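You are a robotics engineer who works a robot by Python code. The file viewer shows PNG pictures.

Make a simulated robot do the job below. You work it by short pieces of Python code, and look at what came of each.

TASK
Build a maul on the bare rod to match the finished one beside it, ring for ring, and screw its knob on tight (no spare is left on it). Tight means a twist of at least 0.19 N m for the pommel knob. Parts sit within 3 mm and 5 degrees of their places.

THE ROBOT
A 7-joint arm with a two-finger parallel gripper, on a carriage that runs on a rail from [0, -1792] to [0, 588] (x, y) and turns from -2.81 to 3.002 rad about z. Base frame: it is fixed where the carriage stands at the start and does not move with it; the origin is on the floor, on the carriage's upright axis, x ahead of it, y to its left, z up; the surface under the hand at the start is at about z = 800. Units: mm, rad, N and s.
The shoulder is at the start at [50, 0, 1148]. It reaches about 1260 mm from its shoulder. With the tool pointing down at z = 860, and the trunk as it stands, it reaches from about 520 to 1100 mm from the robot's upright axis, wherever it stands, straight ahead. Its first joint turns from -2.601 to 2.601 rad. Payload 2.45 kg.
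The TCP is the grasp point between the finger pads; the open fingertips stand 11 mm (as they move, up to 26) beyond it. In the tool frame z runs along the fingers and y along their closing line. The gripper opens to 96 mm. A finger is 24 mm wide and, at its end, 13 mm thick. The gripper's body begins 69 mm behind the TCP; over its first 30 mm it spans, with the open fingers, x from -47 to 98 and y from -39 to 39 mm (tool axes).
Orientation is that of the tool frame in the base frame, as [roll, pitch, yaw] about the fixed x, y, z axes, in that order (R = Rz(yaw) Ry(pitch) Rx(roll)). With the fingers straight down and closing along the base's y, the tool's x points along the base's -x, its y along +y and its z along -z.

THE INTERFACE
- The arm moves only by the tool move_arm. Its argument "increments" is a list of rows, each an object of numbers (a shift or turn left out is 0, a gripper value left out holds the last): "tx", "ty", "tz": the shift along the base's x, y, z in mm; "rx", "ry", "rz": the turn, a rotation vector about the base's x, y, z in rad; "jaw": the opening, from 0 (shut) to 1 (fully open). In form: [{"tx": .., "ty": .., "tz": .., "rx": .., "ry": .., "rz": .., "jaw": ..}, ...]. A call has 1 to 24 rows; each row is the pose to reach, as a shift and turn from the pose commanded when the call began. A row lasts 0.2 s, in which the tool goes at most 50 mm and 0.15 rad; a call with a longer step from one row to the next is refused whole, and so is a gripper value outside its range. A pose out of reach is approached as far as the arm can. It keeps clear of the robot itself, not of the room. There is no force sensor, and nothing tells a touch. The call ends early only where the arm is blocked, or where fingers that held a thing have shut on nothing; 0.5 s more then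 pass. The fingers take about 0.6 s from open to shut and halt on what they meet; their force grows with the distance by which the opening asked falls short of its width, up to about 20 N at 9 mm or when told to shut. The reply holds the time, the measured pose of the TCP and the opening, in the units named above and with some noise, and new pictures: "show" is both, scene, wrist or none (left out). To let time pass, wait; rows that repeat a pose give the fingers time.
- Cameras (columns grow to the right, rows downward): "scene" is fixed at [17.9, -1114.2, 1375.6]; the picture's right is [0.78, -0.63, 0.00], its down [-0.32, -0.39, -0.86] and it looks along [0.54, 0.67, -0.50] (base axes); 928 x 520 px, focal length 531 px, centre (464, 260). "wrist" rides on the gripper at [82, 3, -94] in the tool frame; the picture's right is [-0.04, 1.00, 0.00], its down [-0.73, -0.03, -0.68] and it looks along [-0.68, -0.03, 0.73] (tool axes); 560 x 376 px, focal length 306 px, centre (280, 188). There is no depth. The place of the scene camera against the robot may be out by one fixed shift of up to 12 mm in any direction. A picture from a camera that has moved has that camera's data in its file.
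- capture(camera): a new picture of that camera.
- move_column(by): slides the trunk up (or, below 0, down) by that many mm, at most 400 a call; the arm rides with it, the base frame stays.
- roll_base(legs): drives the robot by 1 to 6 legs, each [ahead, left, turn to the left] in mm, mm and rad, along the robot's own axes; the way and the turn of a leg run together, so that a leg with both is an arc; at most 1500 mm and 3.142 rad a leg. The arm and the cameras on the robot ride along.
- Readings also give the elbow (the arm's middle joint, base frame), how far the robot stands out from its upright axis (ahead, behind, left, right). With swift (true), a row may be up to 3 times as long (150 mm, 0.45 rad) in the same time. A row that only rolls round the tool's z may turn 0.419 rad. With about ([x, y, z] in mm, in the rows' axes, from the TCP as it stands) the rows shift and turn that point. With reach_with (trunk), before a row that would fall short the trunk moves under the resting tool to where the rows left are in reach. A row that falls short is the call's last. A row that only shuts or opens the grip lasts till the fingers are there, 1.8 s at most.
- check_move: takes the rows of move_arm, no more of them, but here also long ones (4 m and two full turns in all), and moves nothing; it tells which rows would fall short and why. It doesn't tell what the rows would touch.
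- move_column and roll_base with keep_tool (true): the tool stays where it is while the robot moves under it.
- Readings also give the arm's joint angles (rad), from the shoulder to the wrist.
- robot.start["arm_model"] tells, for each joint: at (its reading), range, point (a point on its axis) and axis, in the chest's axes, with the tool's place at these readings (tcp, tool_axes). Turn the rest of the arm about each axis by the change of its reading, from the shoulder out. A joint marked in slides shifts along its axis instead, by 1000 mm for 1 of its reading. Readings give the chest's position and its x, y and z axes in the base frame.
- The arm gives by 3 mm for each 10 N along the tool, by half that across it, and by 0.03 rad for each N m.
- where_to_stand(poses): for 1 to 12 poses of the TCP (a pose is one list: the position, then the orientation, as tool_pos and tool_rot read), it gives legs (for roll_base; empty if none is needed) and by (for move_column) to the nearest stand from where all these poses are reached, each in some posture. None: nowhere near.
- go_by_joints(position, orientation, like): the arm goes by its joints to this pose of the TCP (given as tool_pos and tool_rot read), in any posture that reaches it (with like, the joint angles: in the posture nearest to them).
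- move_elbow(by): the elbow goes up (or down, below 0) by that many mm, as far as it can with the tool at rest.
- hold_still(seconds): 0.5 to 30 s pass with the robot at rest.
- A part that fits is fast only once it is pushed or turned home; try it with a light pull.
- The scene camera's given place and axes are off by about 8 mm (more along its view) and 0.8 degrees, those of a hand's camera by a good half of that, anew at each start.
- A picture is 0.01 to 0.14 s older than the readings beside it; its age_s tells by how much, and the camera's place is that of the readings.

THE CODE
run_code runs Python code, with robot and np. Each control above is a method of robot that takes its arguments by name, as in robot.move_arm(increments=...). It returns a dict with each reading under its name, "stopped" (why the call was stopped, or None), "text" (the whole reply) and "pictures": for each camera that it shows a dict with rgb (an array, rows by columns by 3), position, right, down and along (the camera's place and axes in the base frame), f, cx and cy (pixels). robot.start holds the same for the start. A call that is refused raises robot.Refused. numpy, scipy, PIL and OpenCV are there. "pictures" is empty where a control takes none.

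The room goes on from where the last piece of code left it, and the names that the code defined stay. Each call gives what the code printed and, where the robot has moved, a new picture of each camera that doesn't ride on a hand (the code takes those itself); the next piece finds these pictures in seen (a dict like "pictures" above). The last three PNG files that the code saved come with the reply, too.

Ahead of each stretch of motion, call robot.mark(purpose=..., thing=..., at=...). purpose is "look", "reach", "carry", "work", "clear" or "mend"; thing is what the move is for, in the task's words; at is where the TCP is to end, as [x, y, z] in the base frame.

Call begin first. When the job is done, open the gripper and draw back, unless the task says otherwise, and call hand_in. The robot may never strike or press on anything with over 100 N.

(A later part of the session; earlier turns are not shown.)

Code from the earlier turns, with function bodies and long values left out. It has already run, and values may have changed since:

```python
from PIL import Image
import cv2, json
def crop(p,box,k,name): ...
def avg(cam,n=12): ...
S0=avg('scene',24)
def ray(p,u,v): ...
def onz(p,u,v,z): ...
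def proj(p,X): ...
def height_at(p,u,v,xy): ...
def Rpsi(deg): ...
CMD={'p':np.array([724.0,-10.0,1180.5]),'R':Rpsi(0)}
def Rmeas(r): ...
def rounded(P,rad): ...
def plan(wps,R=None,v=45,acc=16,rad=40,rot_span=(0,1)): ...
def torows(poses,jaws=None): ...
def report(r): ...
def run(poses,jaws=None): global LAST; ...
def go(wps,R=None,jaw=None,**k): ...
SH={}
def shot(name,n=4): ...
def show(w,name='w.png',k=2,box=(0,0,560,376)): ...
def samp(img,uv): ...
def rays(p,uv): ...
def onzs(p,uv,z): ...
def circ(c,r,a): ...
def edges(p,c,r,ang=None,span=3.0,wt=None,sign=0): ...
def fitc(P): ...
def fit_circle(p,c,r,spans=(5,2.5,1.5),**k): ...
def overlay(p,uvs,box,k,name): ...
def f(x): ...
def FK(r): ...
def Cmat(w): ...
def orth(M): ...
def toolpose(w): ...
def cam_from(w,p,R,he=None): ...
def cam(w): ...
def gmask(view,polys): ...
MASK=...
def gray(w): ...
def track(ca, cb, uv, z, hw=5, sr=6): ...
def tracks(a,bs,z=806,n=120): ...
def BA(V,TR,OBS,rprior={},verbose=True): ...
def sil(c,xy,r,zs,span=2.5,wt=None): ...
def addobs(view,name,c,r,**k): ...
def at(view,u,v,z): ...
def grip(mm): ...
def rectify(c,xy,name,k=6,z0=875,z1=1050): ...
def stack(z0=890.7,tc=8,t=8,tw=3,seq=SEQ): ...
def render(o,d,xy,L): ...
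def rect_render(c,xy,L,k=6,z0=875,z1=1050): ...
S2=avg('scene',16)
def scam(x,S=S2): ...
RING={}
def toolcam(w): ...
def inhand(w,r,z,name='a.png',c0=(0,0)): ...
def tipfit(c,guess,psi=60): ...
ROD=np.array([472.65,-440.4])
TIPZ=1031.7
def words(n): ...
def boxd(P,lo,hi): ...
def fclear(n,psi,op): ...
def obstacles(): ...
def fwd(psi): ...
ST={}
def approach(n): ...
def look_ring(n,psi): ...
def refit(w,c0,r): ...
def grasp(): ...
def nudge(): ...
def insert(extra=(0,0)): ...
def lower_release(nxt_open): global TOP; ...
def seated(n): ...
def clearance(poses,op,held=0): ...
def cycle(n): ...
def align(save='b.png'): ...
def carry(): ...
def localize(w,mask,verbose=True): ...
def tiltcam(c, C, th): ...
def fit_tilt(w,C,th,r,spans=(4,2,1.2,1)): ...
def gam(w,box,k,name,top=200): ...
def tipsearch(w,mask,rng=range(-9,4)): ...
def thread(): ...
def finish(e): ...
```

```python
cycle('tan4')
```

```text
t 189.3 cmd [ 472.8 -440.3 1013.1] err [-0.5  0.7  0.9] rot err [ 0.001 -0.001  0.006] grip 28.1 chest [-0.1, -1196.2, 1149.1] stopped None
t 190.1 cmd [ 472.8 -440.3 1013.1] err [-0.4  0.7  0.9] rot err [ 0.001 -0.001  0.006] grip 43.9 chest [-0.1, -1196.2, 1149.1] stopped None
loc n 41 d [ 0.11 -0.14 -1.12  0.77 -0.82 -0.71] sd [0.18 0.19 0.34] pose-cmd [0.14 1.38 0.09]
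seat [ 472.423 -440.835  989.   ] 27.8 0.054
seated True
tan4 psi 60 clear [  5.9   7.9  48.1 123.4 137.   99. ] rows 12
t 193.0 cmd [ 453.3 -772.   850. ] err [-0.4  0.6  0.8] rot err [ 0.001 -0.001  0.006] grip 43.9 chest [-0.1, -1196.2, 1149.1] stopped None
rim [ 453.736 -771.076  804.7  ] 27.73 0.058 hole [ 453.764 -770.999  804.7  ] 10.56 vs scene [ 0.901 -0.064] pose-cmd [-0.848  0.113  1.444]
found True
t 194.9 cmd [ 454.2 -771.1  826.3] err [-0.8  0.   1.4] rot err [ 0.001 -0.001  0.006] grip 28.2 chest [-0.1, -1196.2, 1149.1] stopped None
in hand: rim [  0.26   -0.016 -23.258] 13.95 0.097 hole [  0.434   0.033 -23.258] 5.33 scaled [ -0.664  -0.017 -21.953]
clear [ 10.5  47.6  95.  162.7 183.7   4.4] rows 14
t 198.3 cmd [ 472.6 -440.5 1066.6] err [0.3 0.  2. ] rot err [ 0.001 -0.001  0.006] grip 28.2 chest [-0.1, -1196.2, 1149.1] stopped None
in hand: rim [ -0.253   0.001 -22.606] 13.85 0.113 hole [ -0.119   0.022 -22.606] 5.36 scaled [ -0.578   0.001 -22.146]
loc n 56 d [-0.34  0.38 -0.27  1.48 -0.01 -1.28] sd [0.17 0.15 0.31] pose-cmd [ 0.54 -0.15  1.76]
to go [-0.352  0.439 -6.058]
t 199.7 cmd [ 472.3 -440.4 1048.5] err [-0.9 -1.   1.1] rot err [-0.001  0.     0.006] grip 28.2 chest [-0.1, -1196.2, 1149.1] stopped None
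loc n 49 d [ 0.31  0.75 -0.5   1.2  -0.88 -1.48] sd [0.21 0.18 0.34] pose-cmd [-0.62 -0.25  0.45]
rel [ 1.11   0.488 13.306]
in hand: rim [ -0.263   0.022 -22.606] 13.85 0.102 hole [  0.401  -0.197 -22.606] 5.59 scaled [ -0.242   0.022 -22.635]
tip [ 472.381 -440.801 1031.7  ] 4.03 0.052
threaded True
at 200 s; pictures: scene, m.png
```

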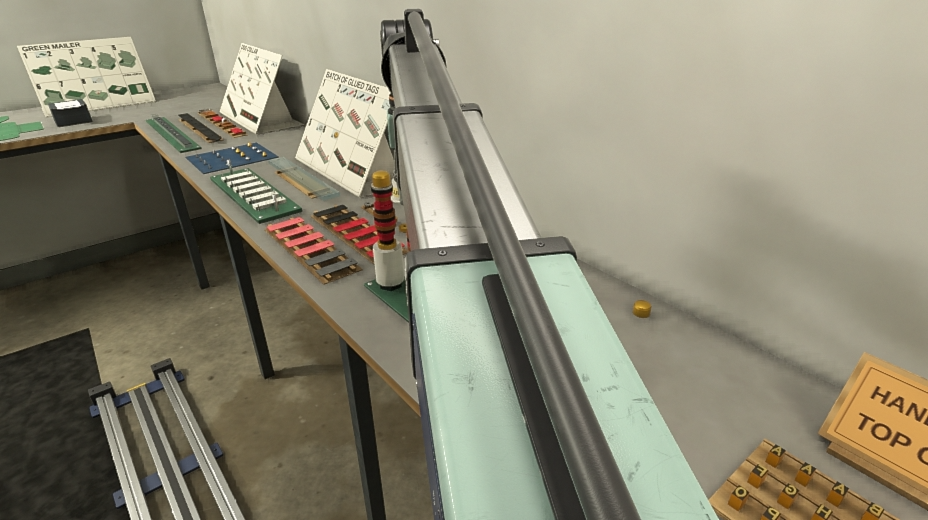

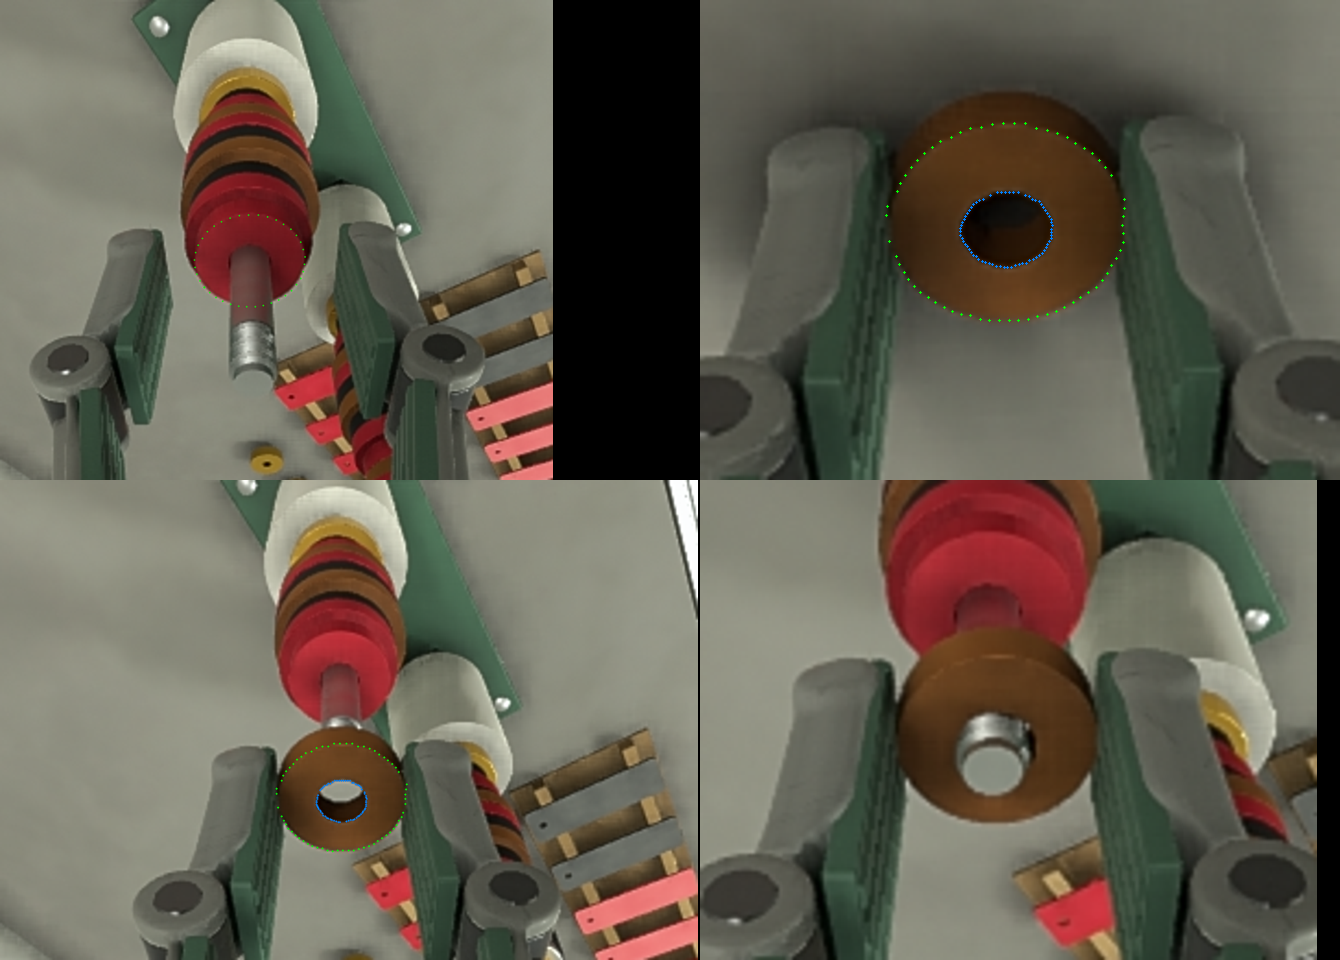

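```python
def finish(e):
    b=.15*fwd(60)[:2]
    for i in range(2):
        if np.linalg.norm(e[:2]-b)>1.8: ST['e'][:2]=.55*(e[:2]-b); e=nudge()
    assert np.linalg.norm(e[:2]-b)<=1.8 and -8<e[2]<0
    return insert(-b+.45*ST['err'][:2]+[.1,0])
cycle('red4')
```

```text
t 200.8 cmd [ 472.8 -440.4 1022.1] err [ 0.1 -0.6  0.2] rot err [-0.001  0.     0.006] grip 28.2 chest [-0.0, -1196.1, 1149.0] stopped None
t 201.3 cmd [ 472.8 -440.4 1022.1] err [ 0.  -0.7  0.2] rot err [-0.001  0.     0.006] grip 49.7 chest [-0.1, -1196.2, 1149.1] stopped None
loc n 44 d [-0.53  0.13 -0.92  0.87 -0.61 -0.4 ] sd [0.18 0.19 0.33] pose-cmd [-0.7   0.   -0.16]
seat [ 472.701 -439.823  997.   ] 27.9 0.055
seated True
red4 psi 60 clear [ 10.9   8.5  51.8 118.6 145.   99. ] rows 12
t 204.3 cmd [ 646.6 -704.2  850. ] err [ 0.5 -0.   0.6] rot err [-0.001  0.     0.006] grip 49.7 chest [-0.1, -1196.2, 1149.1] stopped None
rim [ 647.635 -702.429  804.7  ] 33.66 0.061 hole [ 647.688 -702.271  804.7  ] 10.53 vs scene [1.527 0.732] pose-cmd [ 0.317 -0.002  0.961]
found True
t 206.2 cmd [ 647.5 -702.4  826.5] err [-0.2  0.2 -1.1] rot err [-0.001  0.     0.006] grip 34.1 chest [-0.1, -1196.2, 1149.1] stopped None
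in hand: rim [ -1.829  -0.038 -21.049] 16.78 0.075 hole [ -1.622   0.003 -21.049] 5.3 scaled [ -1.722  -0.037 -21.202]
clear [ 12.6  46.1  93.1 152.9 182.    2.9] rows 14
t 209.4 cmd [ 473.3 -439.1 1065.1] err [-1.8  0.4  0.3] rot err [ 0.001 -0.001  0.006] grip 34.1 chest [-0.1, -1196.2, 1149.1] stopped None
in hand: rim [ -1.78   -0.035 -21.126] 16.77 0.118 hole [ -1.63   -0.012 -21.126] 5.36 scaled [ -1.618  -0.034 -21.356]
loc n 55 d [ 0.49 -0.29 -0.37  0.59 -0.24 -1.77] sd [0.17 0.15 0.29] pose-cmd [-1.19  0.48  0.69]
to go [ 1.335 -0.217 -4.987]
t 211.0 cmd [ 474.2 -439.3 1048.1] err [-2.   0.6  0.6] rot err [-0.001  0.     0.006] grip 34.1 chest [-0.1, -1196.2, 1149.1] stopped None
loc n 48 d [-0.21 -0.03 -0.62  1.05 -0.22 -1.28] sd [0.17 0.17 0.32] pose-cmd [-1.3   0.1   0.09]
rel [ 0.638  0.306 12.596]
in hand: rim [ -1.772   0.001 -21.126] 16.75 0.112 hole [ -0.894  -0.298 -21.126] 5.39 scaled [ -1.692   0.002 -21.239]
tip [ 472.402 -440.838 1031.7  ] 4.07 0.05
threaded True
at 211 s; pictures: scene, m.png
```

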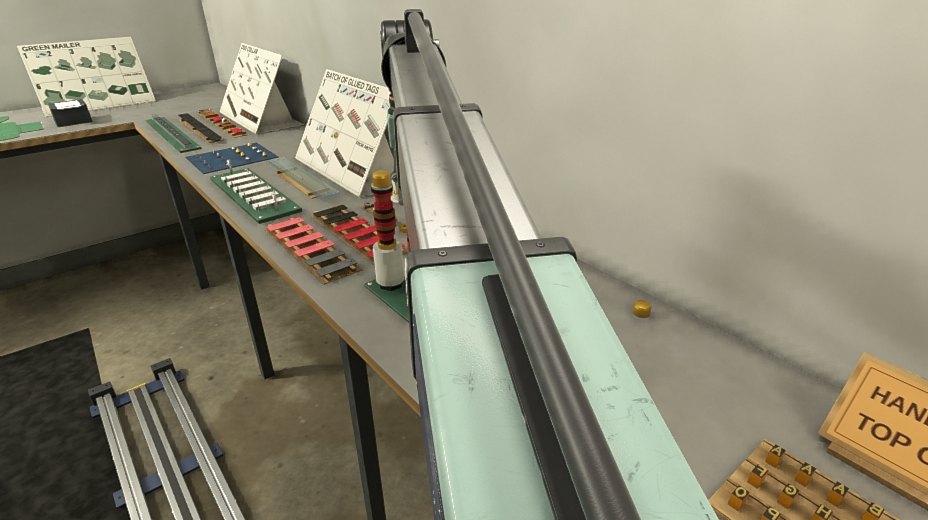

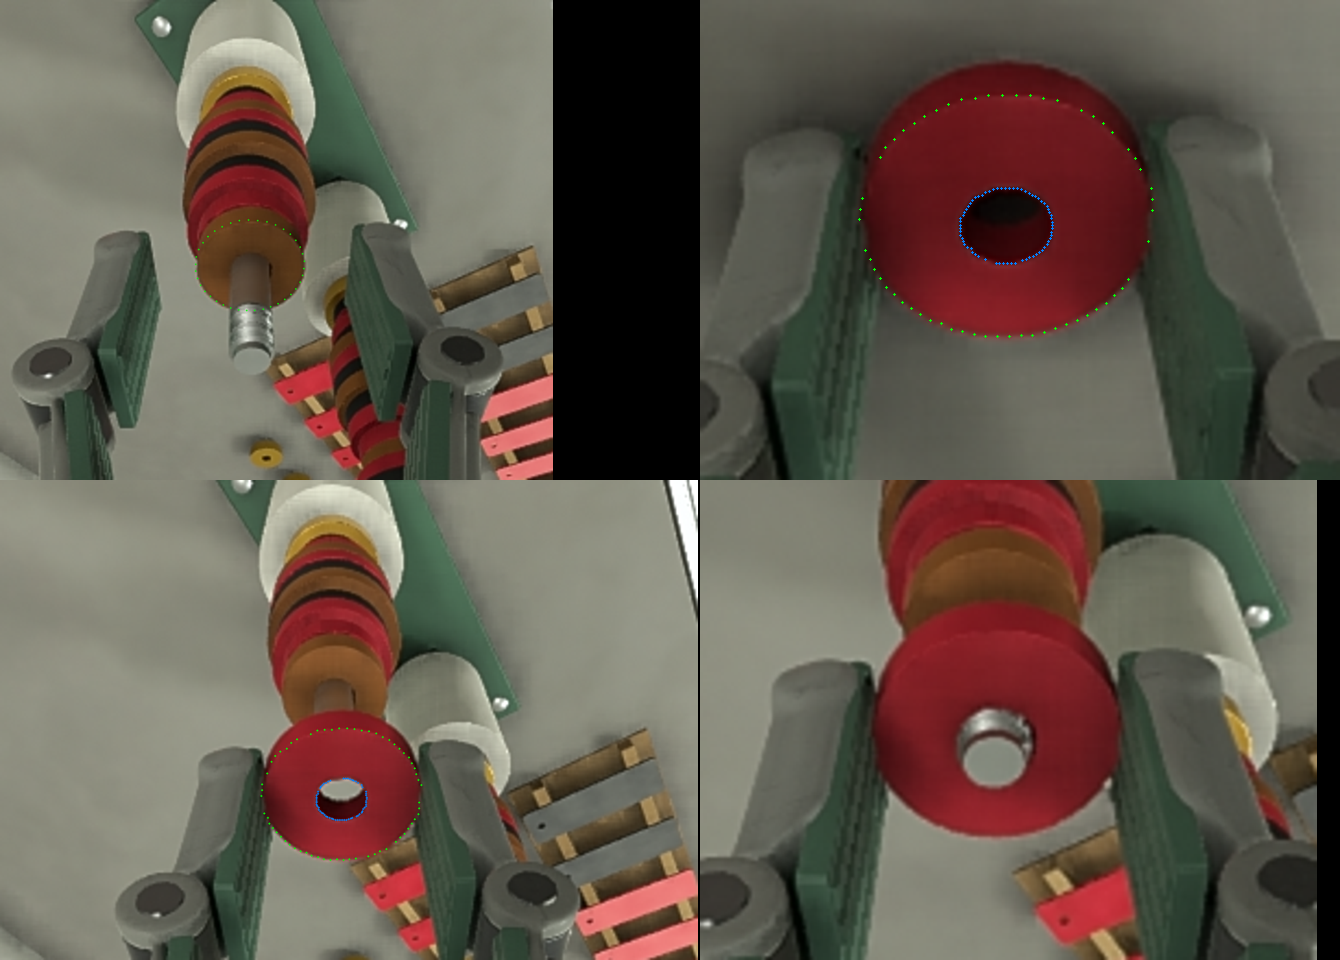

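```python
cycle('blk3')
```

```text
t 212.0 cmd [ 473.5 -439.  1028.6] err [ 0.1  0.3 -0.6] rot err [-0.001  0.     0.006] grip 34.1 chest [-0.1, -1196.2, 1149.1] stopped None
t 212.8 cmd [ 473.5 -439.  1028.6] err [ 0.1  0.2 -0.6] rot err [ 0.001 -0.001  0.006] grip 55.8 chest [-0.1, -1196.2, 1149.1] stopped None
loc n 42 d [ 0.1   0.15 -0.33  0.88 -0.54 -0.24] sd [0.17 0.18 0.31] pose-cmd [ 0.26 -0.6  -0.33]
seat [ 472.887 -440.316 1005.   ] 33.85 0.059
seated True
blk3 psi 60 clear [ 10.9  12.5  61.9 129.7 150.5  99. ] rows 10
t 215.3 cmd [ 394.3 -665.7  850. ] err [-0.2 -1.1  0.9] rot err [ 0.001 -0.001  0.006] grip 55.8 chest [-0.1, -1196.2, 1149.1] stopped None
rim [ 394.555 -665.599  804.7  ] 39.69 0.06 hole [ 394.534 -665.487  804.7  ] 10.72 vs scene [ 0.731 -0.913] pose-cmd [-1.811 -1.28   0.672]
found True
t 216.9 cmd [ 395.5 -665.   826.7] err [-1.1 -0.4 -0.2] rot err [ 0.001 -0.001  0.006] grip 39.5 chest [-0.1, -1196.2, 1149.1] stopped None
in hand: rim [ -0.027  -0.026 -22.358] 19.71 0.063 hole [  0.052   0.05  -22.358] 5.33 scaled [  0.361  -0.025 -22.905]
clear [ 15.9  47.6  86.4 144.9 183.8   4.4] rows 13
t 219.9 cmd [ 472.4 -440.8 1066.6] err [-0.9 -0.2  0.3] rot err [ 0.001 -0.001  0.006] grip 39.5 chest [-0.1, -1196.2, 1149.1] stopped None
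in hand: rim [  0.148   0.022 -22.631] 19.75 0.081 hole [  0.151   0.043 -22.631] 5.39 scaled [  0.34    0.023 -22.902]
loc n 55 d [ 0.08  0.2  -0.51  1.43 -0.34 -0.69] sd [0.17 0.16 0.32] pose-cmd [-0.35  0.52  0.37]
to go [ 0.554 -0.297 -4.675]
t 221.4 cmd [ 472.8 -441.  1050. ] err [-0.6  0.7  0.4] rot err [ 0.001 -0.001  0.006] grip 39.5 chest [-0.1, -1196.2, 1149.1] stopped None
loc n 49 d [ 0.65 -0.01 -0.48  0.92 -0.58 -0.78] sd [0.19 0.17 0.32] pose-cmd [-0.62  0.19 -0.61]
rel [ 0.408  0.251 12.981]
in hand: rim [  0.112  -0.002 -22.631] 19.76 0.068 hole [  0.922  -0.18  -22.631] 5.48 scaled [  0.092  -0.002 -22.603]
tip [ 472.421 -440.833 1031.7  ] 4.08 0.053
threaded True
at 221 s; pictures: scene, m.png
```

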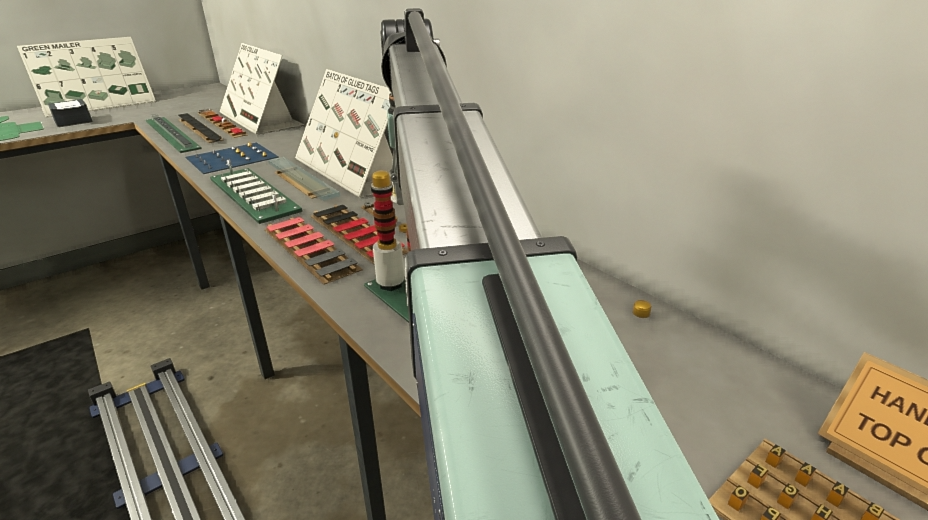

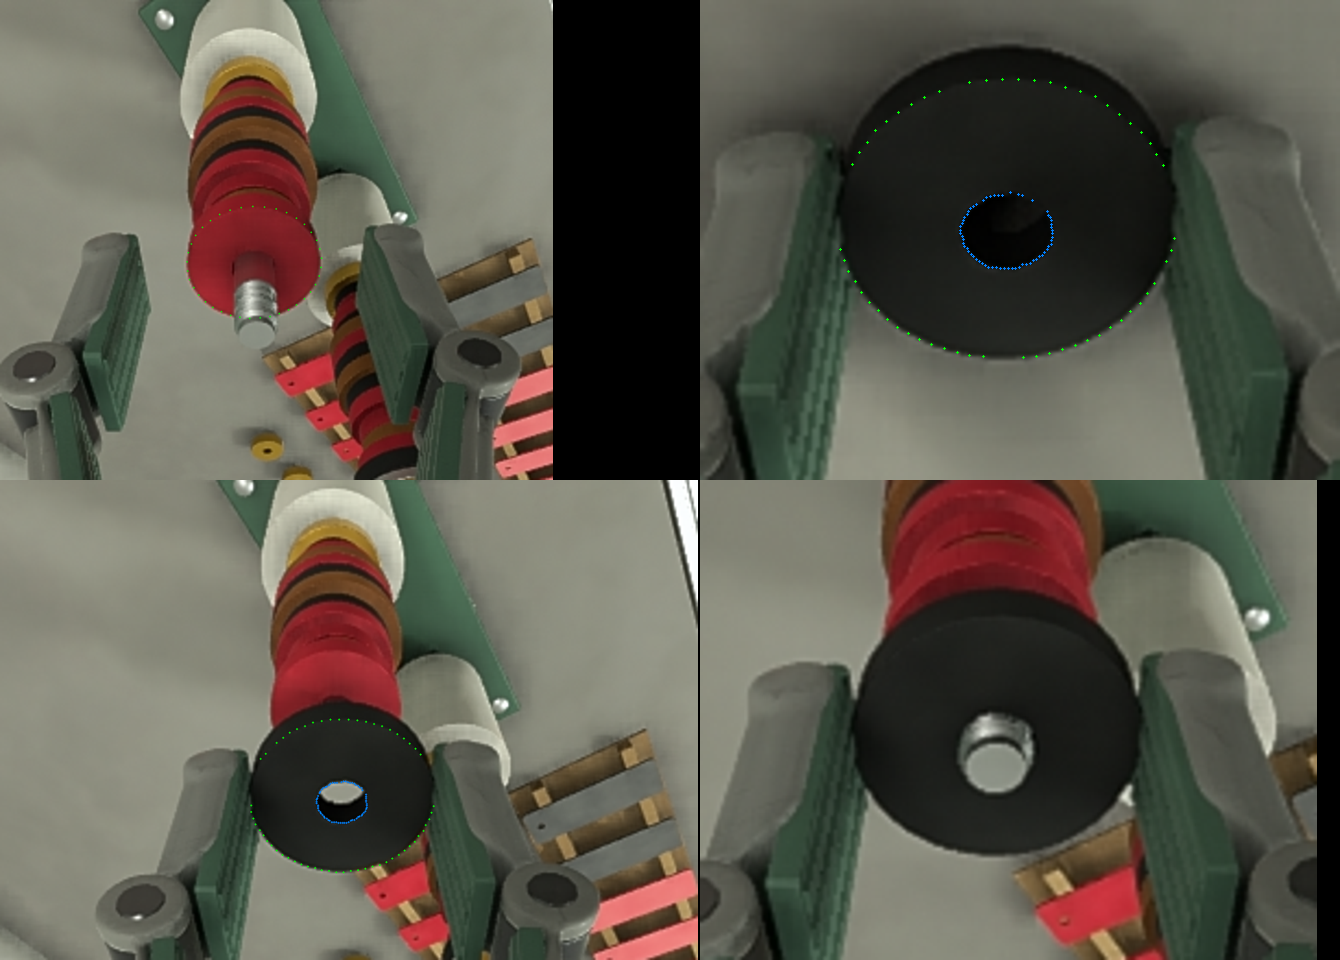

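```python
print(lower_release(52))
WP=np.array([473,-510.3,799.7]); ims=[]
for k,w in SH.items():
    if not(k.endswith('_h') or k.endswith('_g')): continue
    c=cam(w); q=proj(c,WP); dep=(WP-c['position'])@c['along']
    if dep>30 and 20<q[0]<540 and 15<q[1]<300:
        print(k,q.round(),round(dep)); s=int(34*305/dep)
        ims.append(np.array(Image.fromarray(w['rgb']).crop((int(q[0])-s,int(q[1])-s,int(q[0])+s,int(q[1])+s)).resize((300,300),Image.BICUBIC)))
        cv2.putText(ims[-1],k,(5,20),0,.6,(255,255,0),1)
while len(ims)%5: ims.append(ims[0]*0)
Image.fromarray(np.vstack([np.hstack(ims[i:i+5]) for i in range(0,len(ims),5)])).save('a.png')
A=Image.fromarray(np.clip(255*(S2['rgbf']/220)**.6,0,255).astype(np.uint8)).crop((320,65,460,245)).resize((840,1080),Image.BICUBIC)
B=Image.fromarray(S0['rgb']).crop((335,0,435,70)).resize((700,490),Image.BICUBIC)
W=Image.new('RGB',(1540,1080)); W.paste(A,(0,0)); W.paste(B,(840,0)); W.save('b.png')
```

```text
t 222.4 cmd [ 472.6 -440.7 1038.1] err [-0.7 -0.7  1. ] rot err [ 0.001 -0.001  0.006] grip 39.5 chest [-0.3, -1196.5, 1148.9] stopped None
t 223.2 cmd [ 472.6 -440.7 1038.1] err [-0.4 -0.4  0.7] rot err [ 0.001 -0.001  0.006] grip 51.6 chest [-0.1, -1196.2, 1149.1] stopped None
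loc n 44 d [ 0.18  0.5  -1.08  1.86 -0.83 -1.42] sd [0.21 0.2  0.38] pose-cmd [-0.16  0.55 -0.82]
seat [ 472.529 -440.393 1013.   ] 39.56 0.083
True
blk1_h [460. 221.] 221
blk1_g [471. 249.] 204
red1_h [424.  63.] 143
red1_g [432.  79.] 126
red5_h [478. 293.] 295
blk2_h [368. 255.] 252
blk2_g [375. 281.] 235
tan3_h [237. 233.] 229
tan3_g [236. 257.] 213
red2_h [456. 143.] 176
red2_g [477. 161.] 156
blk3_h [299. 285.] 284
at 223 s; pictures: scene, d.png, a.png, b.png
```

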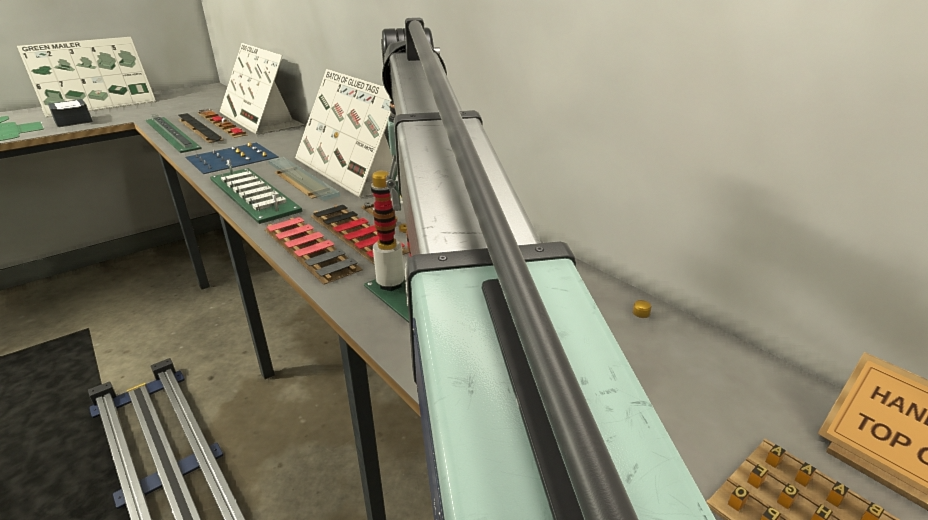

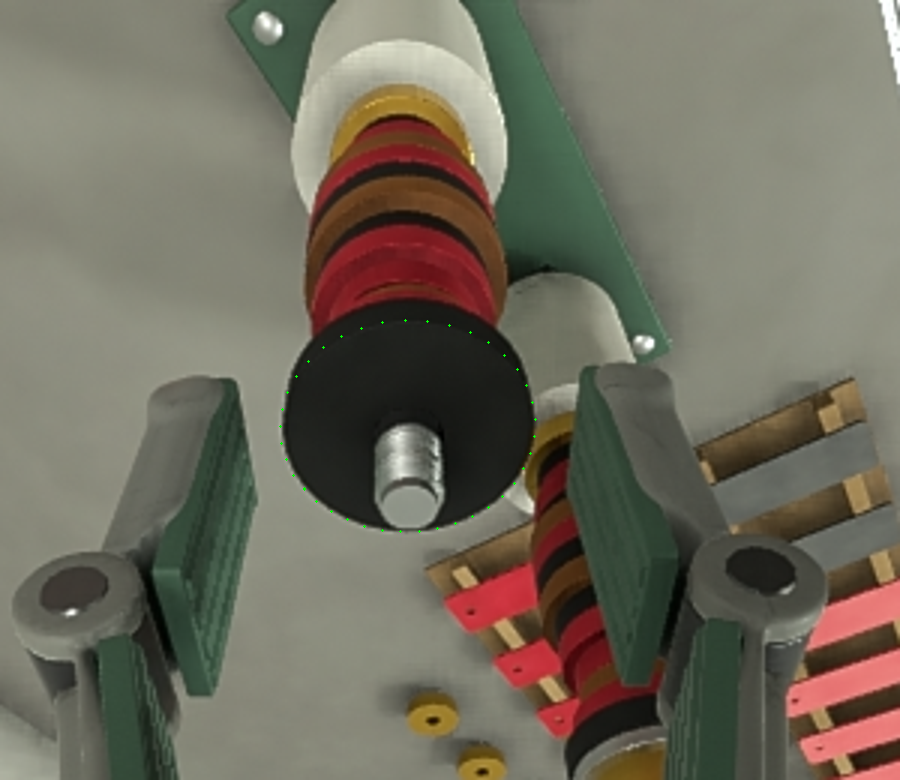

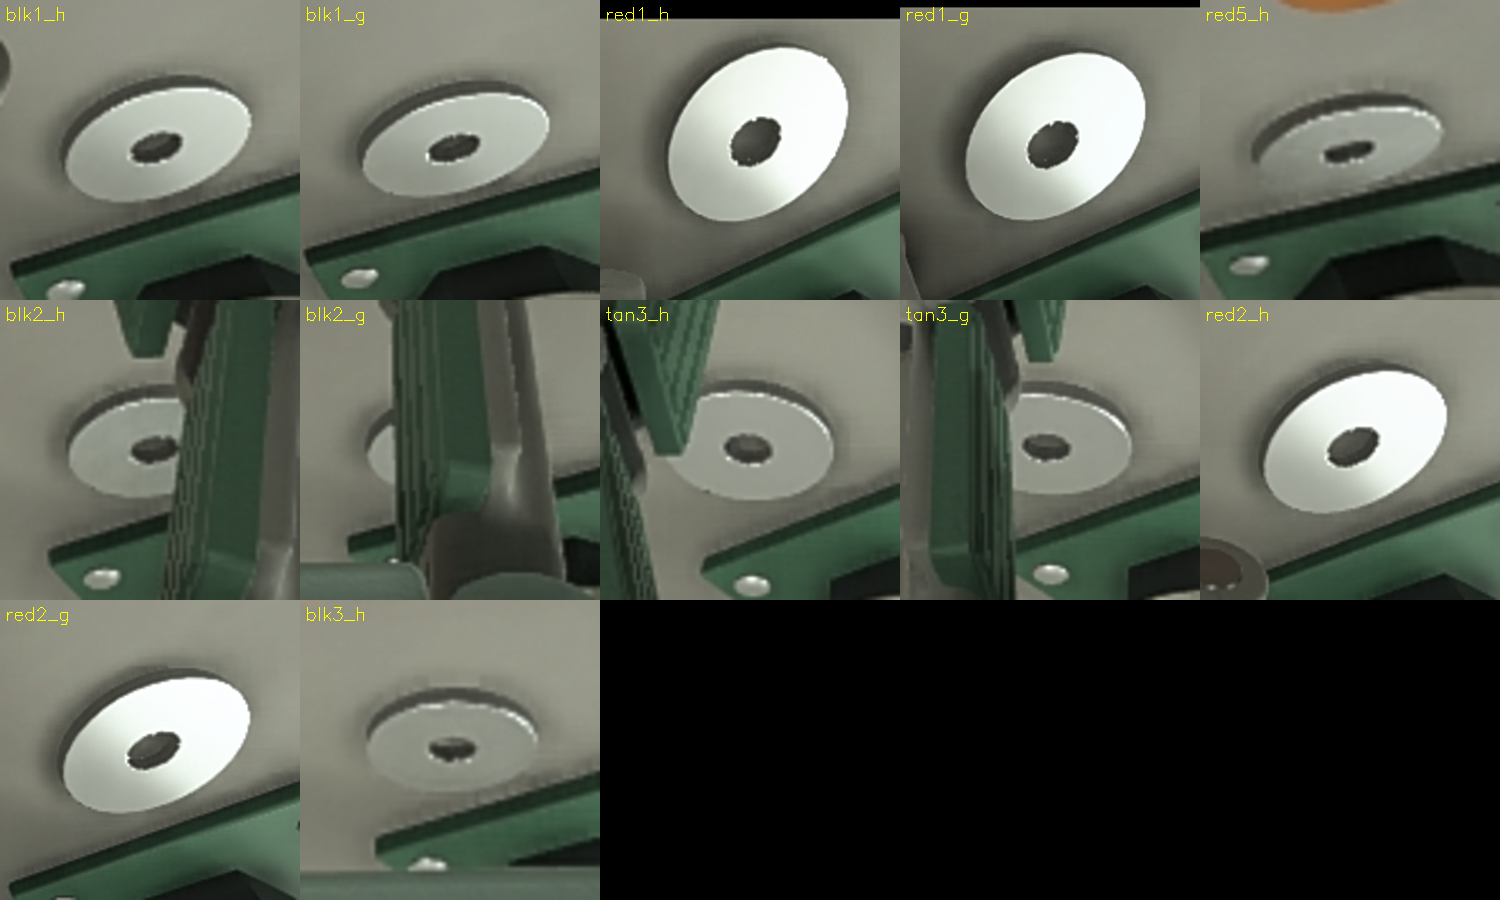

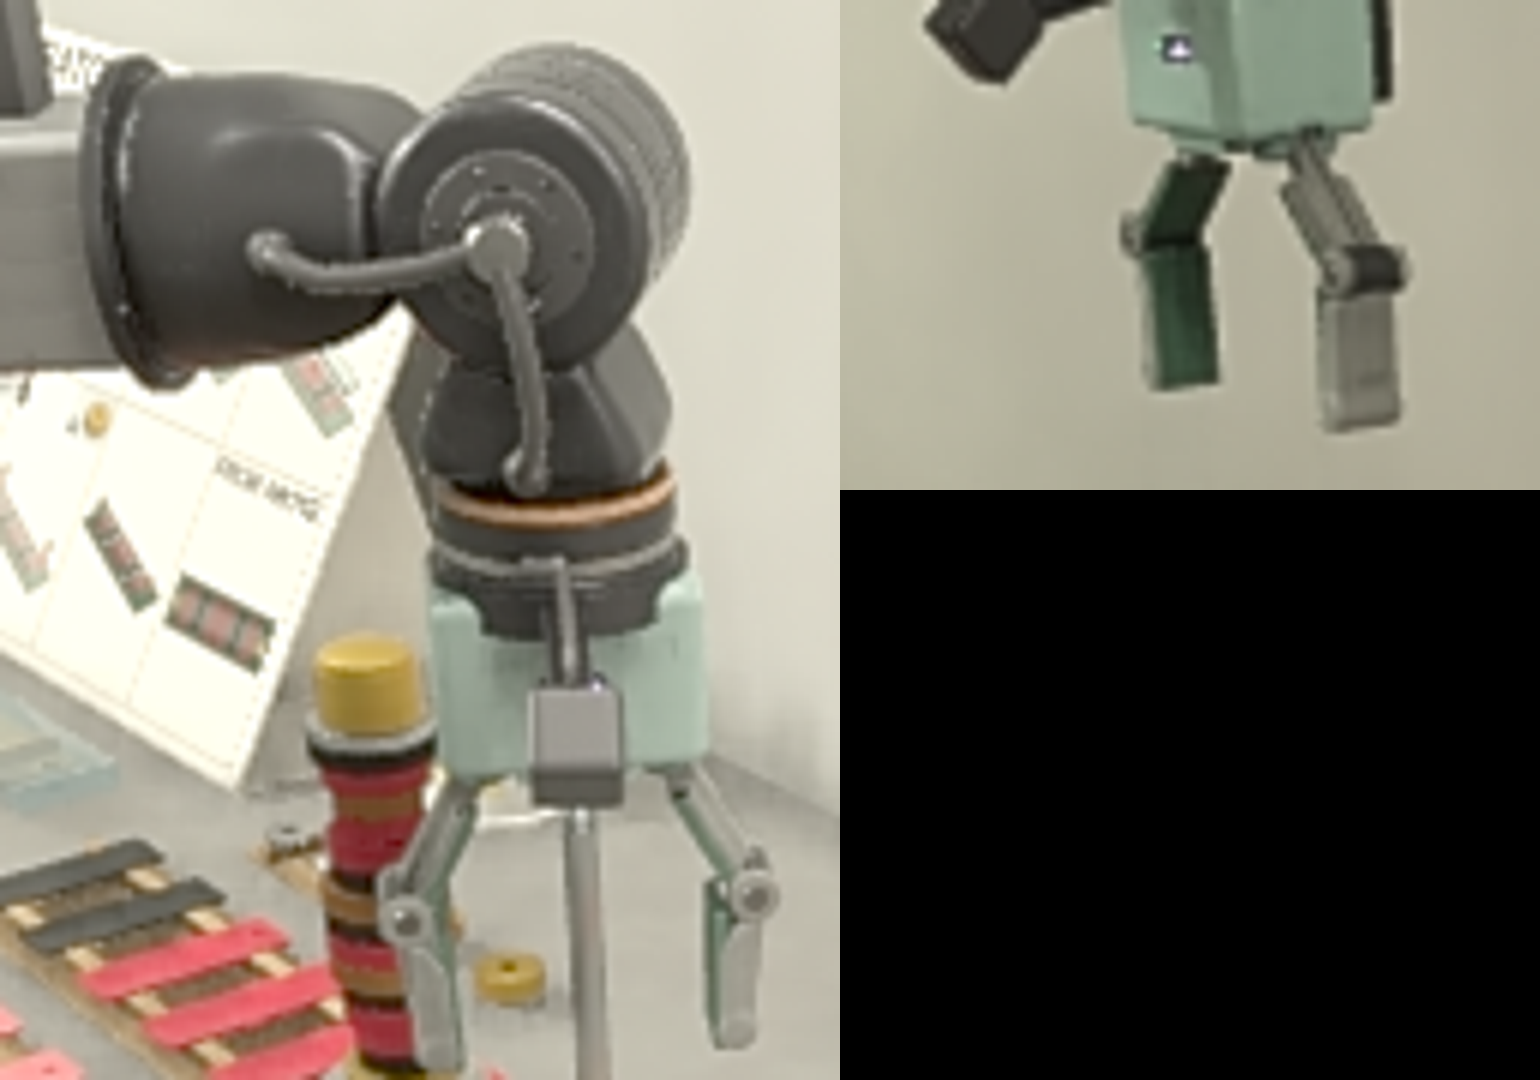

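```python
Q=[]
for k in ['red1_h','red1_g','red2_h','red2_g']:
    a=fit_circle(cam(SH[k]),WP,19,spans=(4,2,1),wt=(1,1,1),sign=-1); print(k,a['c'],a['r'],a['mad']); Q.append(a['c'])
WP=np.mean(Q,0); RING['washer']=WP.copy()
def clearance(poses,op,held=0):
    O=obstacles(); out=[]; prev=(CMD['p'],CMD['R'])
    for p1,R in poses:
        for t in (.33,.67,1):
            p=prev[0]+(p1-prev[0])*t; Q=(O-p)@R@Rpsi(0).T; A=Q.copy(); A[:,1]=np.abs(A[:,1])
            d=[boxd(A,(-12,op/2,-29.5),(14,op/2+13,12)).min(),boxd(A,(-13,min(op/2,13),12),(15,op/2+25,66)).min(),boxd(Q,(-98,-39,66),(49,39,140)).min()]
            wc=p-214*R[:,2]; sh=np.array([50,-1195,1145.]); u=(sh-wc)/np.linalg.norm(sh-wc)
            Qw=(O-p)@Rpsi(np.degrees(np.arctan2(-u[1],-u[0])))@Rpsi(0).T; d.append(boxd(Qw,(-40,-52,135),(40,38,255)).min())
            s=np.clip((O-wc)@u,60,2000); d.append(np.linalg.norm(O-wc-s[:,None]*u,axis=1).min()-62)
            d.append(np.hypot(np.maximum(np.hypot(Q[:,0],Q[:,1])-held,0),np.maximum(np.maximum(-30.5-Q[:,2],Q[:,2]+18),0)).min() if held else 99)
            out.append(d)
        prev=(p1,R)
    return np.min(out,0).round(1)
hov=np.r_[WP[0],WP[1]-22,856]
poses=plan([CMD['p']-fwd(60)*62+[0,0,6],(WP[0]-3,WP[1]-36,1000),hov],Rpsi(90),rad=[25,40],rot_span=(.15,.65),v=36,acc=12); cl=clearance(poses,52); print(cl,len(poses)); assert cl.min()>4
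robot.mark(purpose='reach',thing='steel washer',at=[float(round(WP[0])),float(round(WP[1]-7)),826])
run(poses)
w=shot('washer_h',6); show(w); c=cam(w); p,R=toolpose(w); print(p-CMD['p'])
a=fit_circle(c,WP,19,spans=(5,2,1),wt=(1,1,1),sign=-1); h=fit_circle(c,a['c'],5.3,spans=(2,1)); print(a['c'],a['r'],a['mad'],h['c'],h['r'])
overlay(w,[a['uv'],h['uv'],proj(c,circ(a['c']-[0,0,3],a['r'],np.radians(np.arange(200,340,4))))],(210,90,370,210),6,'a.png')
```

```text
red1_h [ 471.681 -511.701  799.7  ] 18.866804148662396 0.07570418771606136
red1_g [ 472.227 -511.528  799.7  ] 18.925613335972216 0.07330621288651429
red2_h [ 472.64  -511.356  799.7  ] 19.051225167900412 0.0685638218471123
red2_g [ 472.471 -510.387  799.7  ] 19.040708837139146 0.07933851959900906
[ 5.9 20.3 23.8 20.2 79.5 99. ] 11
t 225.9 cmd [ 472.3 -533.2  856. ] err [ 0.3 -1.1  1.7] rot err [ 0.001 -0.002  0.003] grip 51.6 chest [-0.1, -1196.2, 1149.1] stopped None
[-0.246 -0.921  1.535]
[ 471.613 -511.388  799.7  ] 19.03612439516809 0.07793133419319354 [ 471.574 -511.367  799.7  ] 5.305532040362002
at 226 s; pictures: scene, w.png, a.png
```

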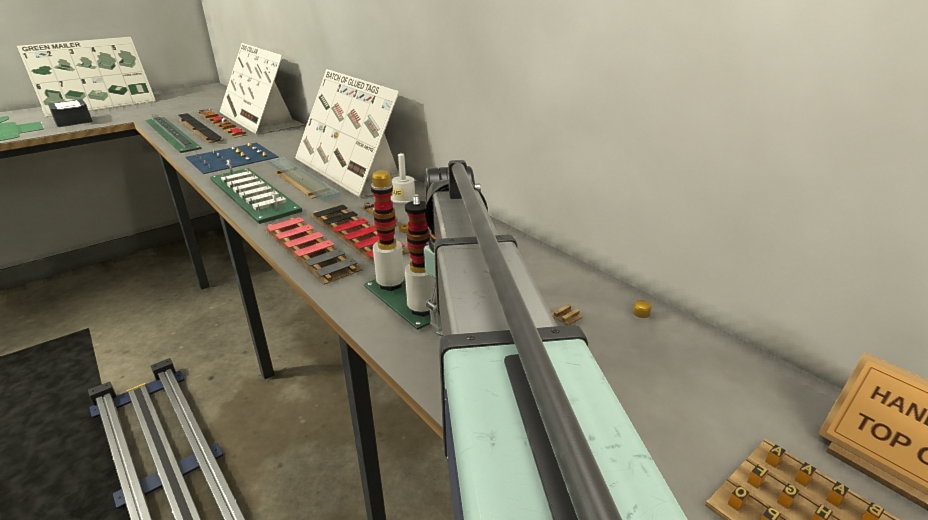

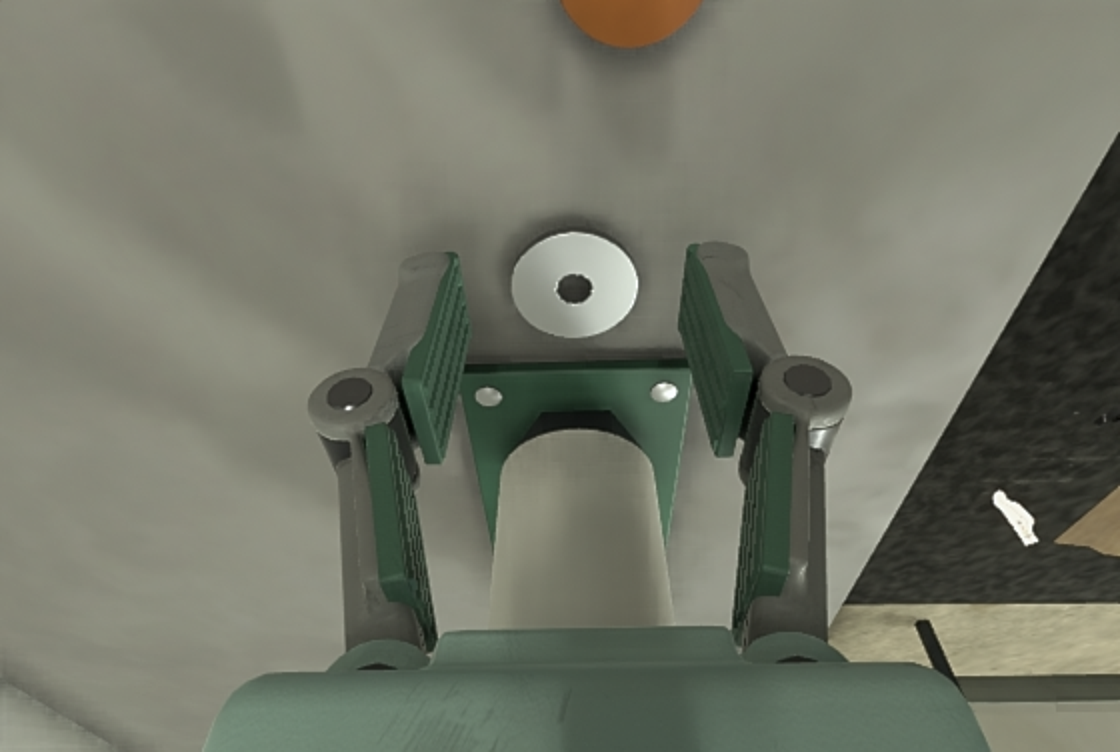

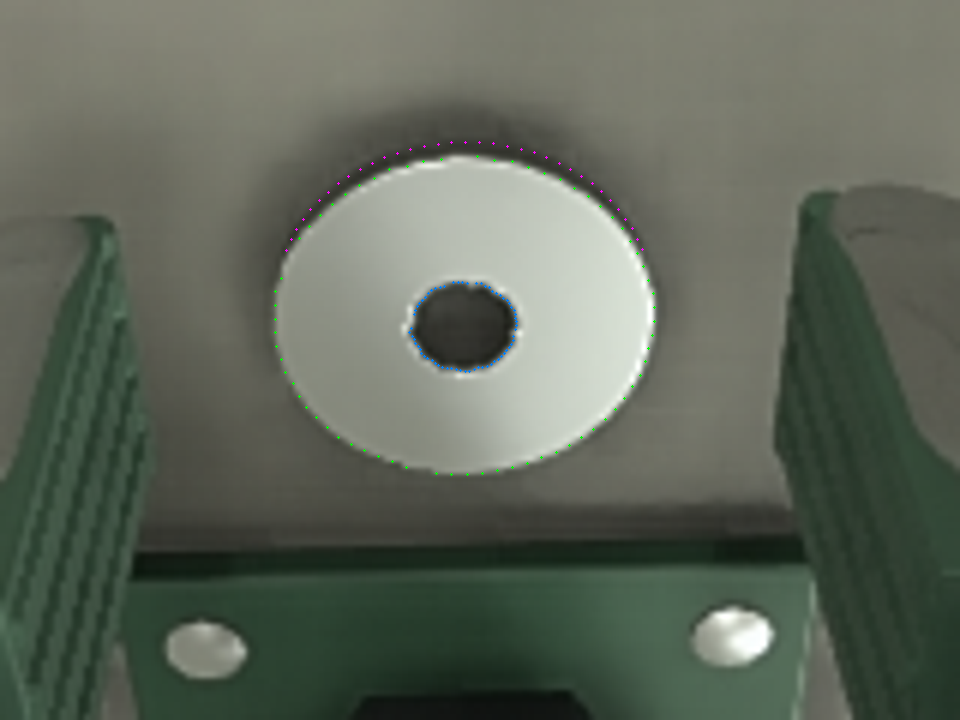

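```python
tgt=np.array([471.9,-518.0,824.8])
poses=plan([tgt+[0,0,8],tgt],v=12,acc=6,rad=6); print(clearance(poses,46))
r=run(poses+[poses[-1],poses[-1]],{0:46,len(poses)+1:0})
w=shot('washer_g',8); show(w); p,R=toolpose(w); z=799.7-p[2]; print(p,z)
a=fit_circle(toolcam(w),[6.5,0,z],19,spans=(5,2,1),wt=(1,1,1),sign=-1); X,a,h=refit(w,a['c'],19)
x,m,uv,hv=fit_tilt(w,a['c'],0,19,spans=(1.5,1,1)); print(x,m)
overlay(w,[a['uv'],h['uv']],(210,90,370,210),6,'a.png')
```

```text
[40.  36.4  1.1  6.5 55.  99. ]
t 227.9 cmd [ 471.9 -518.   824.8] err [-2.1 -0.7  1.6] rot err [0.004 0.003 0.002] grip 37.7 chest [-0.4, -1196.6, 1149.1] stopped None
[ 470.161 -517.619  826.195] -26.495175975356005
in hand: rim [  6.776   0.087 -26.495] 18.98 0.076 hole [  6.773   0.128 -26.495] 5.35 scaled [  6.859   0.087 -26.607]
[  7.191   0.086 -27.108   0.012] 0.051039908617628305
at 228 s; pictures: scene, w.png, a.png
```

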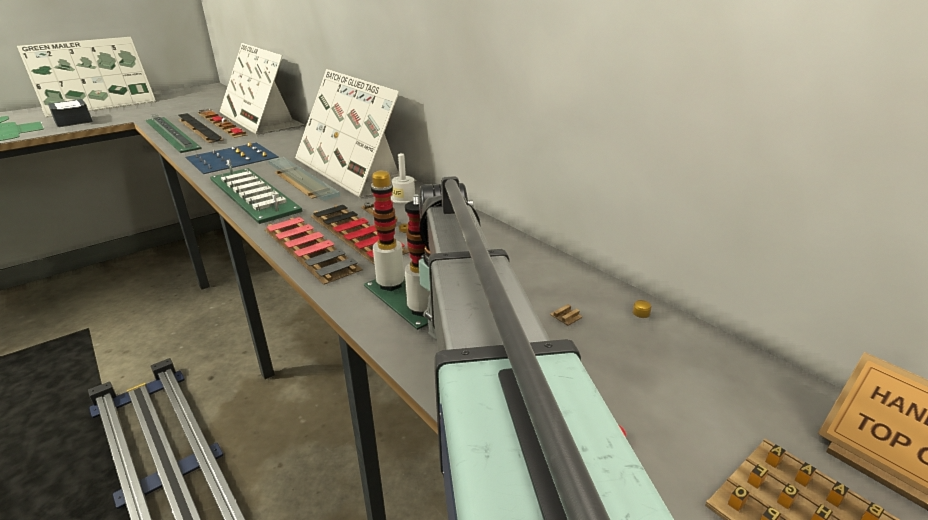

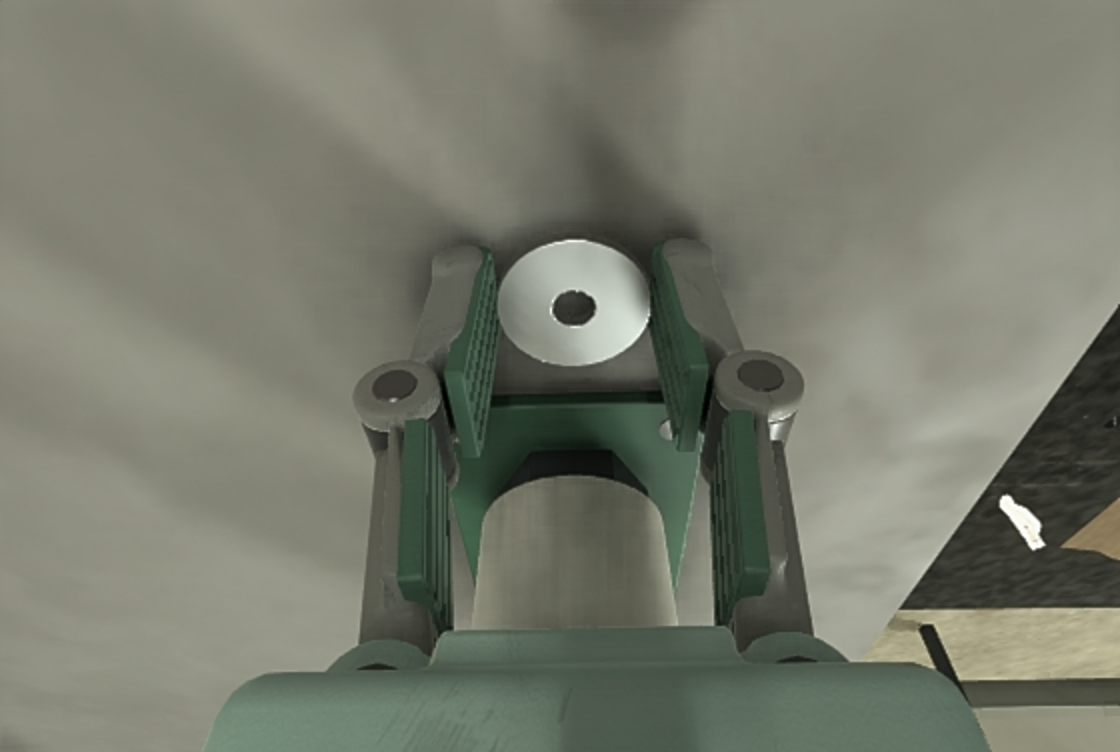

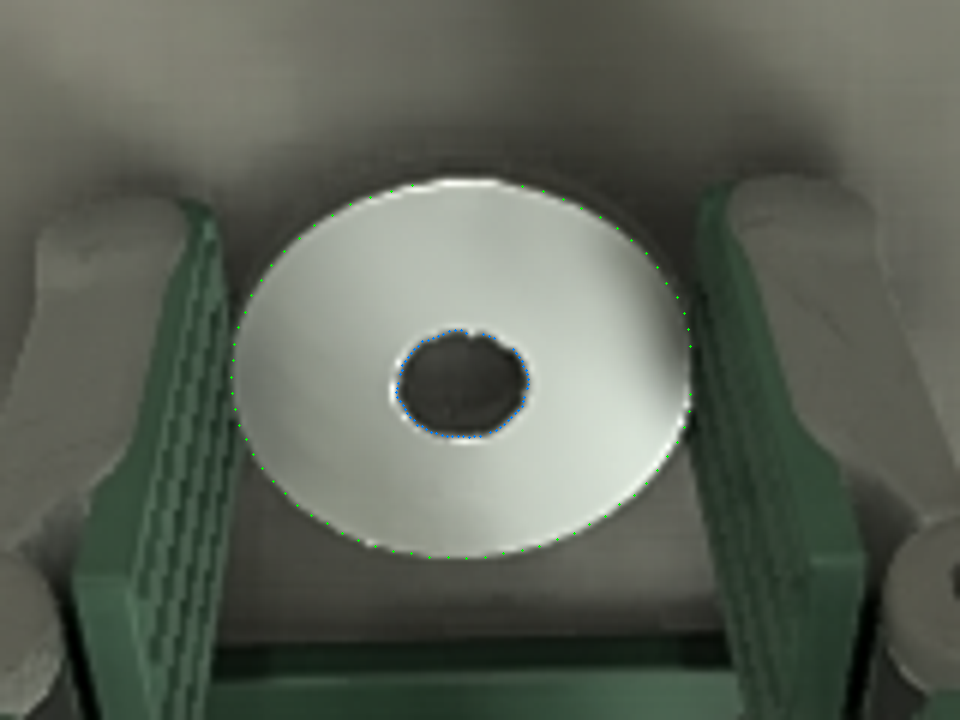

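```python
robot.mark(purpose='carry',thing='steel washer',at=[469,-446,1045])
r=go([CMD['p']+[0,0,7],CMD['p']+[0,-10,22]],v=10,acc=5,rad=4)
w=shot('washer_l',6); X,a,h=refit(w,[6.8,.1,-26.6],19); x,m,uv,hv=fit_tilt(w,a['c'],0,19,spans=(1.5,1,1)); print(x,m)
overlay(w,[a['uv'],h['uv']],(210,90,370,210),5,'a.png')
assert abs(r['grip_width']-37.7)<.6 and np.linalg.norm(a['c'][:2]-[6.85,.1])<.5 and abs(x[3])<.05
ST.update(n='washer',Xg=a['c'],zh=-26.6)
off=Rpsi(60)@Rpsi(0).T@ST['Xg']; end=np.r_[ROD-off[:2]-.2*fwd(60)[:2],TIPZ+5.5+3-off[2]]
poses=plan([(466,-540,940),(455,-515,end[2]+16),end+[0,0,16],end],Rpsi(60),rad=[50,35,12],rot_span=(.35,.85),v=36,acc=12)+[(end-[0,0,1.2],Rpsi(60))]
cl=clearance(poses,38,26); print(cl,len(poses)); assert cl.min()>2
run(poses)
def align_w():
    w=shot('washer_a',6); X,a,h=refit(w,ST['Xg'],19); ST['Xh']=ST['Xg']; ST['rh']=19
    p,R=localize(w,MASK['b3']); cur=p+R@Rpsi(0).T@(ST['Xh']-[0,0,3]); e=np.r_[ROD,TIPZ]-cur
    print('to go',e); ST['e']=e; ST['err']=p-CMD['p']
    overlay(w,[a['uv'],h['uv'],proj(cam_from(w,p,R),circ([*ROD,TIPZ],4,np.linspace(0,6.28,24)))],(210,90,370,210),6,'b.png'); return e
e=align_w()
```

```text
t 229.5 cmd [ 471.9 -528.   846.8] err [-0.2  1.5 -0.7] rot err [0.003 0.001 0.002] grip 37.7 chest [-0.1, -1196.2, 1149.1] stopped None
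in hand: rim [  6.948   0.062 -26.6  ] 19.02 0.106 hole [  6.863   0.148 -26.6  ] 5.38 scaled [  6.848   0.062 -26.465]
[  7.183   0.086 -27.019   0.014] 0.05301315223585812
[14.6 46.6 18.9 15.9 72.6  3.4] 13
t 232.5 cmd [ 469.1 -446.6 1065.6] err [-0.9 -0.3  0.7] rot err [ 0.    -0.002  0.   ] grip 37.7 chest [-0.1, -1196.2, 1149.1] stopped None
in hand: rim [  6.813   0.084 -26.6  ] 19.05 0.097 hole [  6.823   0.035 -26.6  ] 5.33 scaled [  6.564   0.083 -26.265]
loc n 52 d [ 0.    0.21 -0.85  0.96 -0.38 -0.43] sd [0.18 0.16 0.34] pose-cmd [-0.8  -0.29  0.36]
to go [ 0.824  0.438 -4.675]
at 232 s; pictures: scene, a.png, b.png
```

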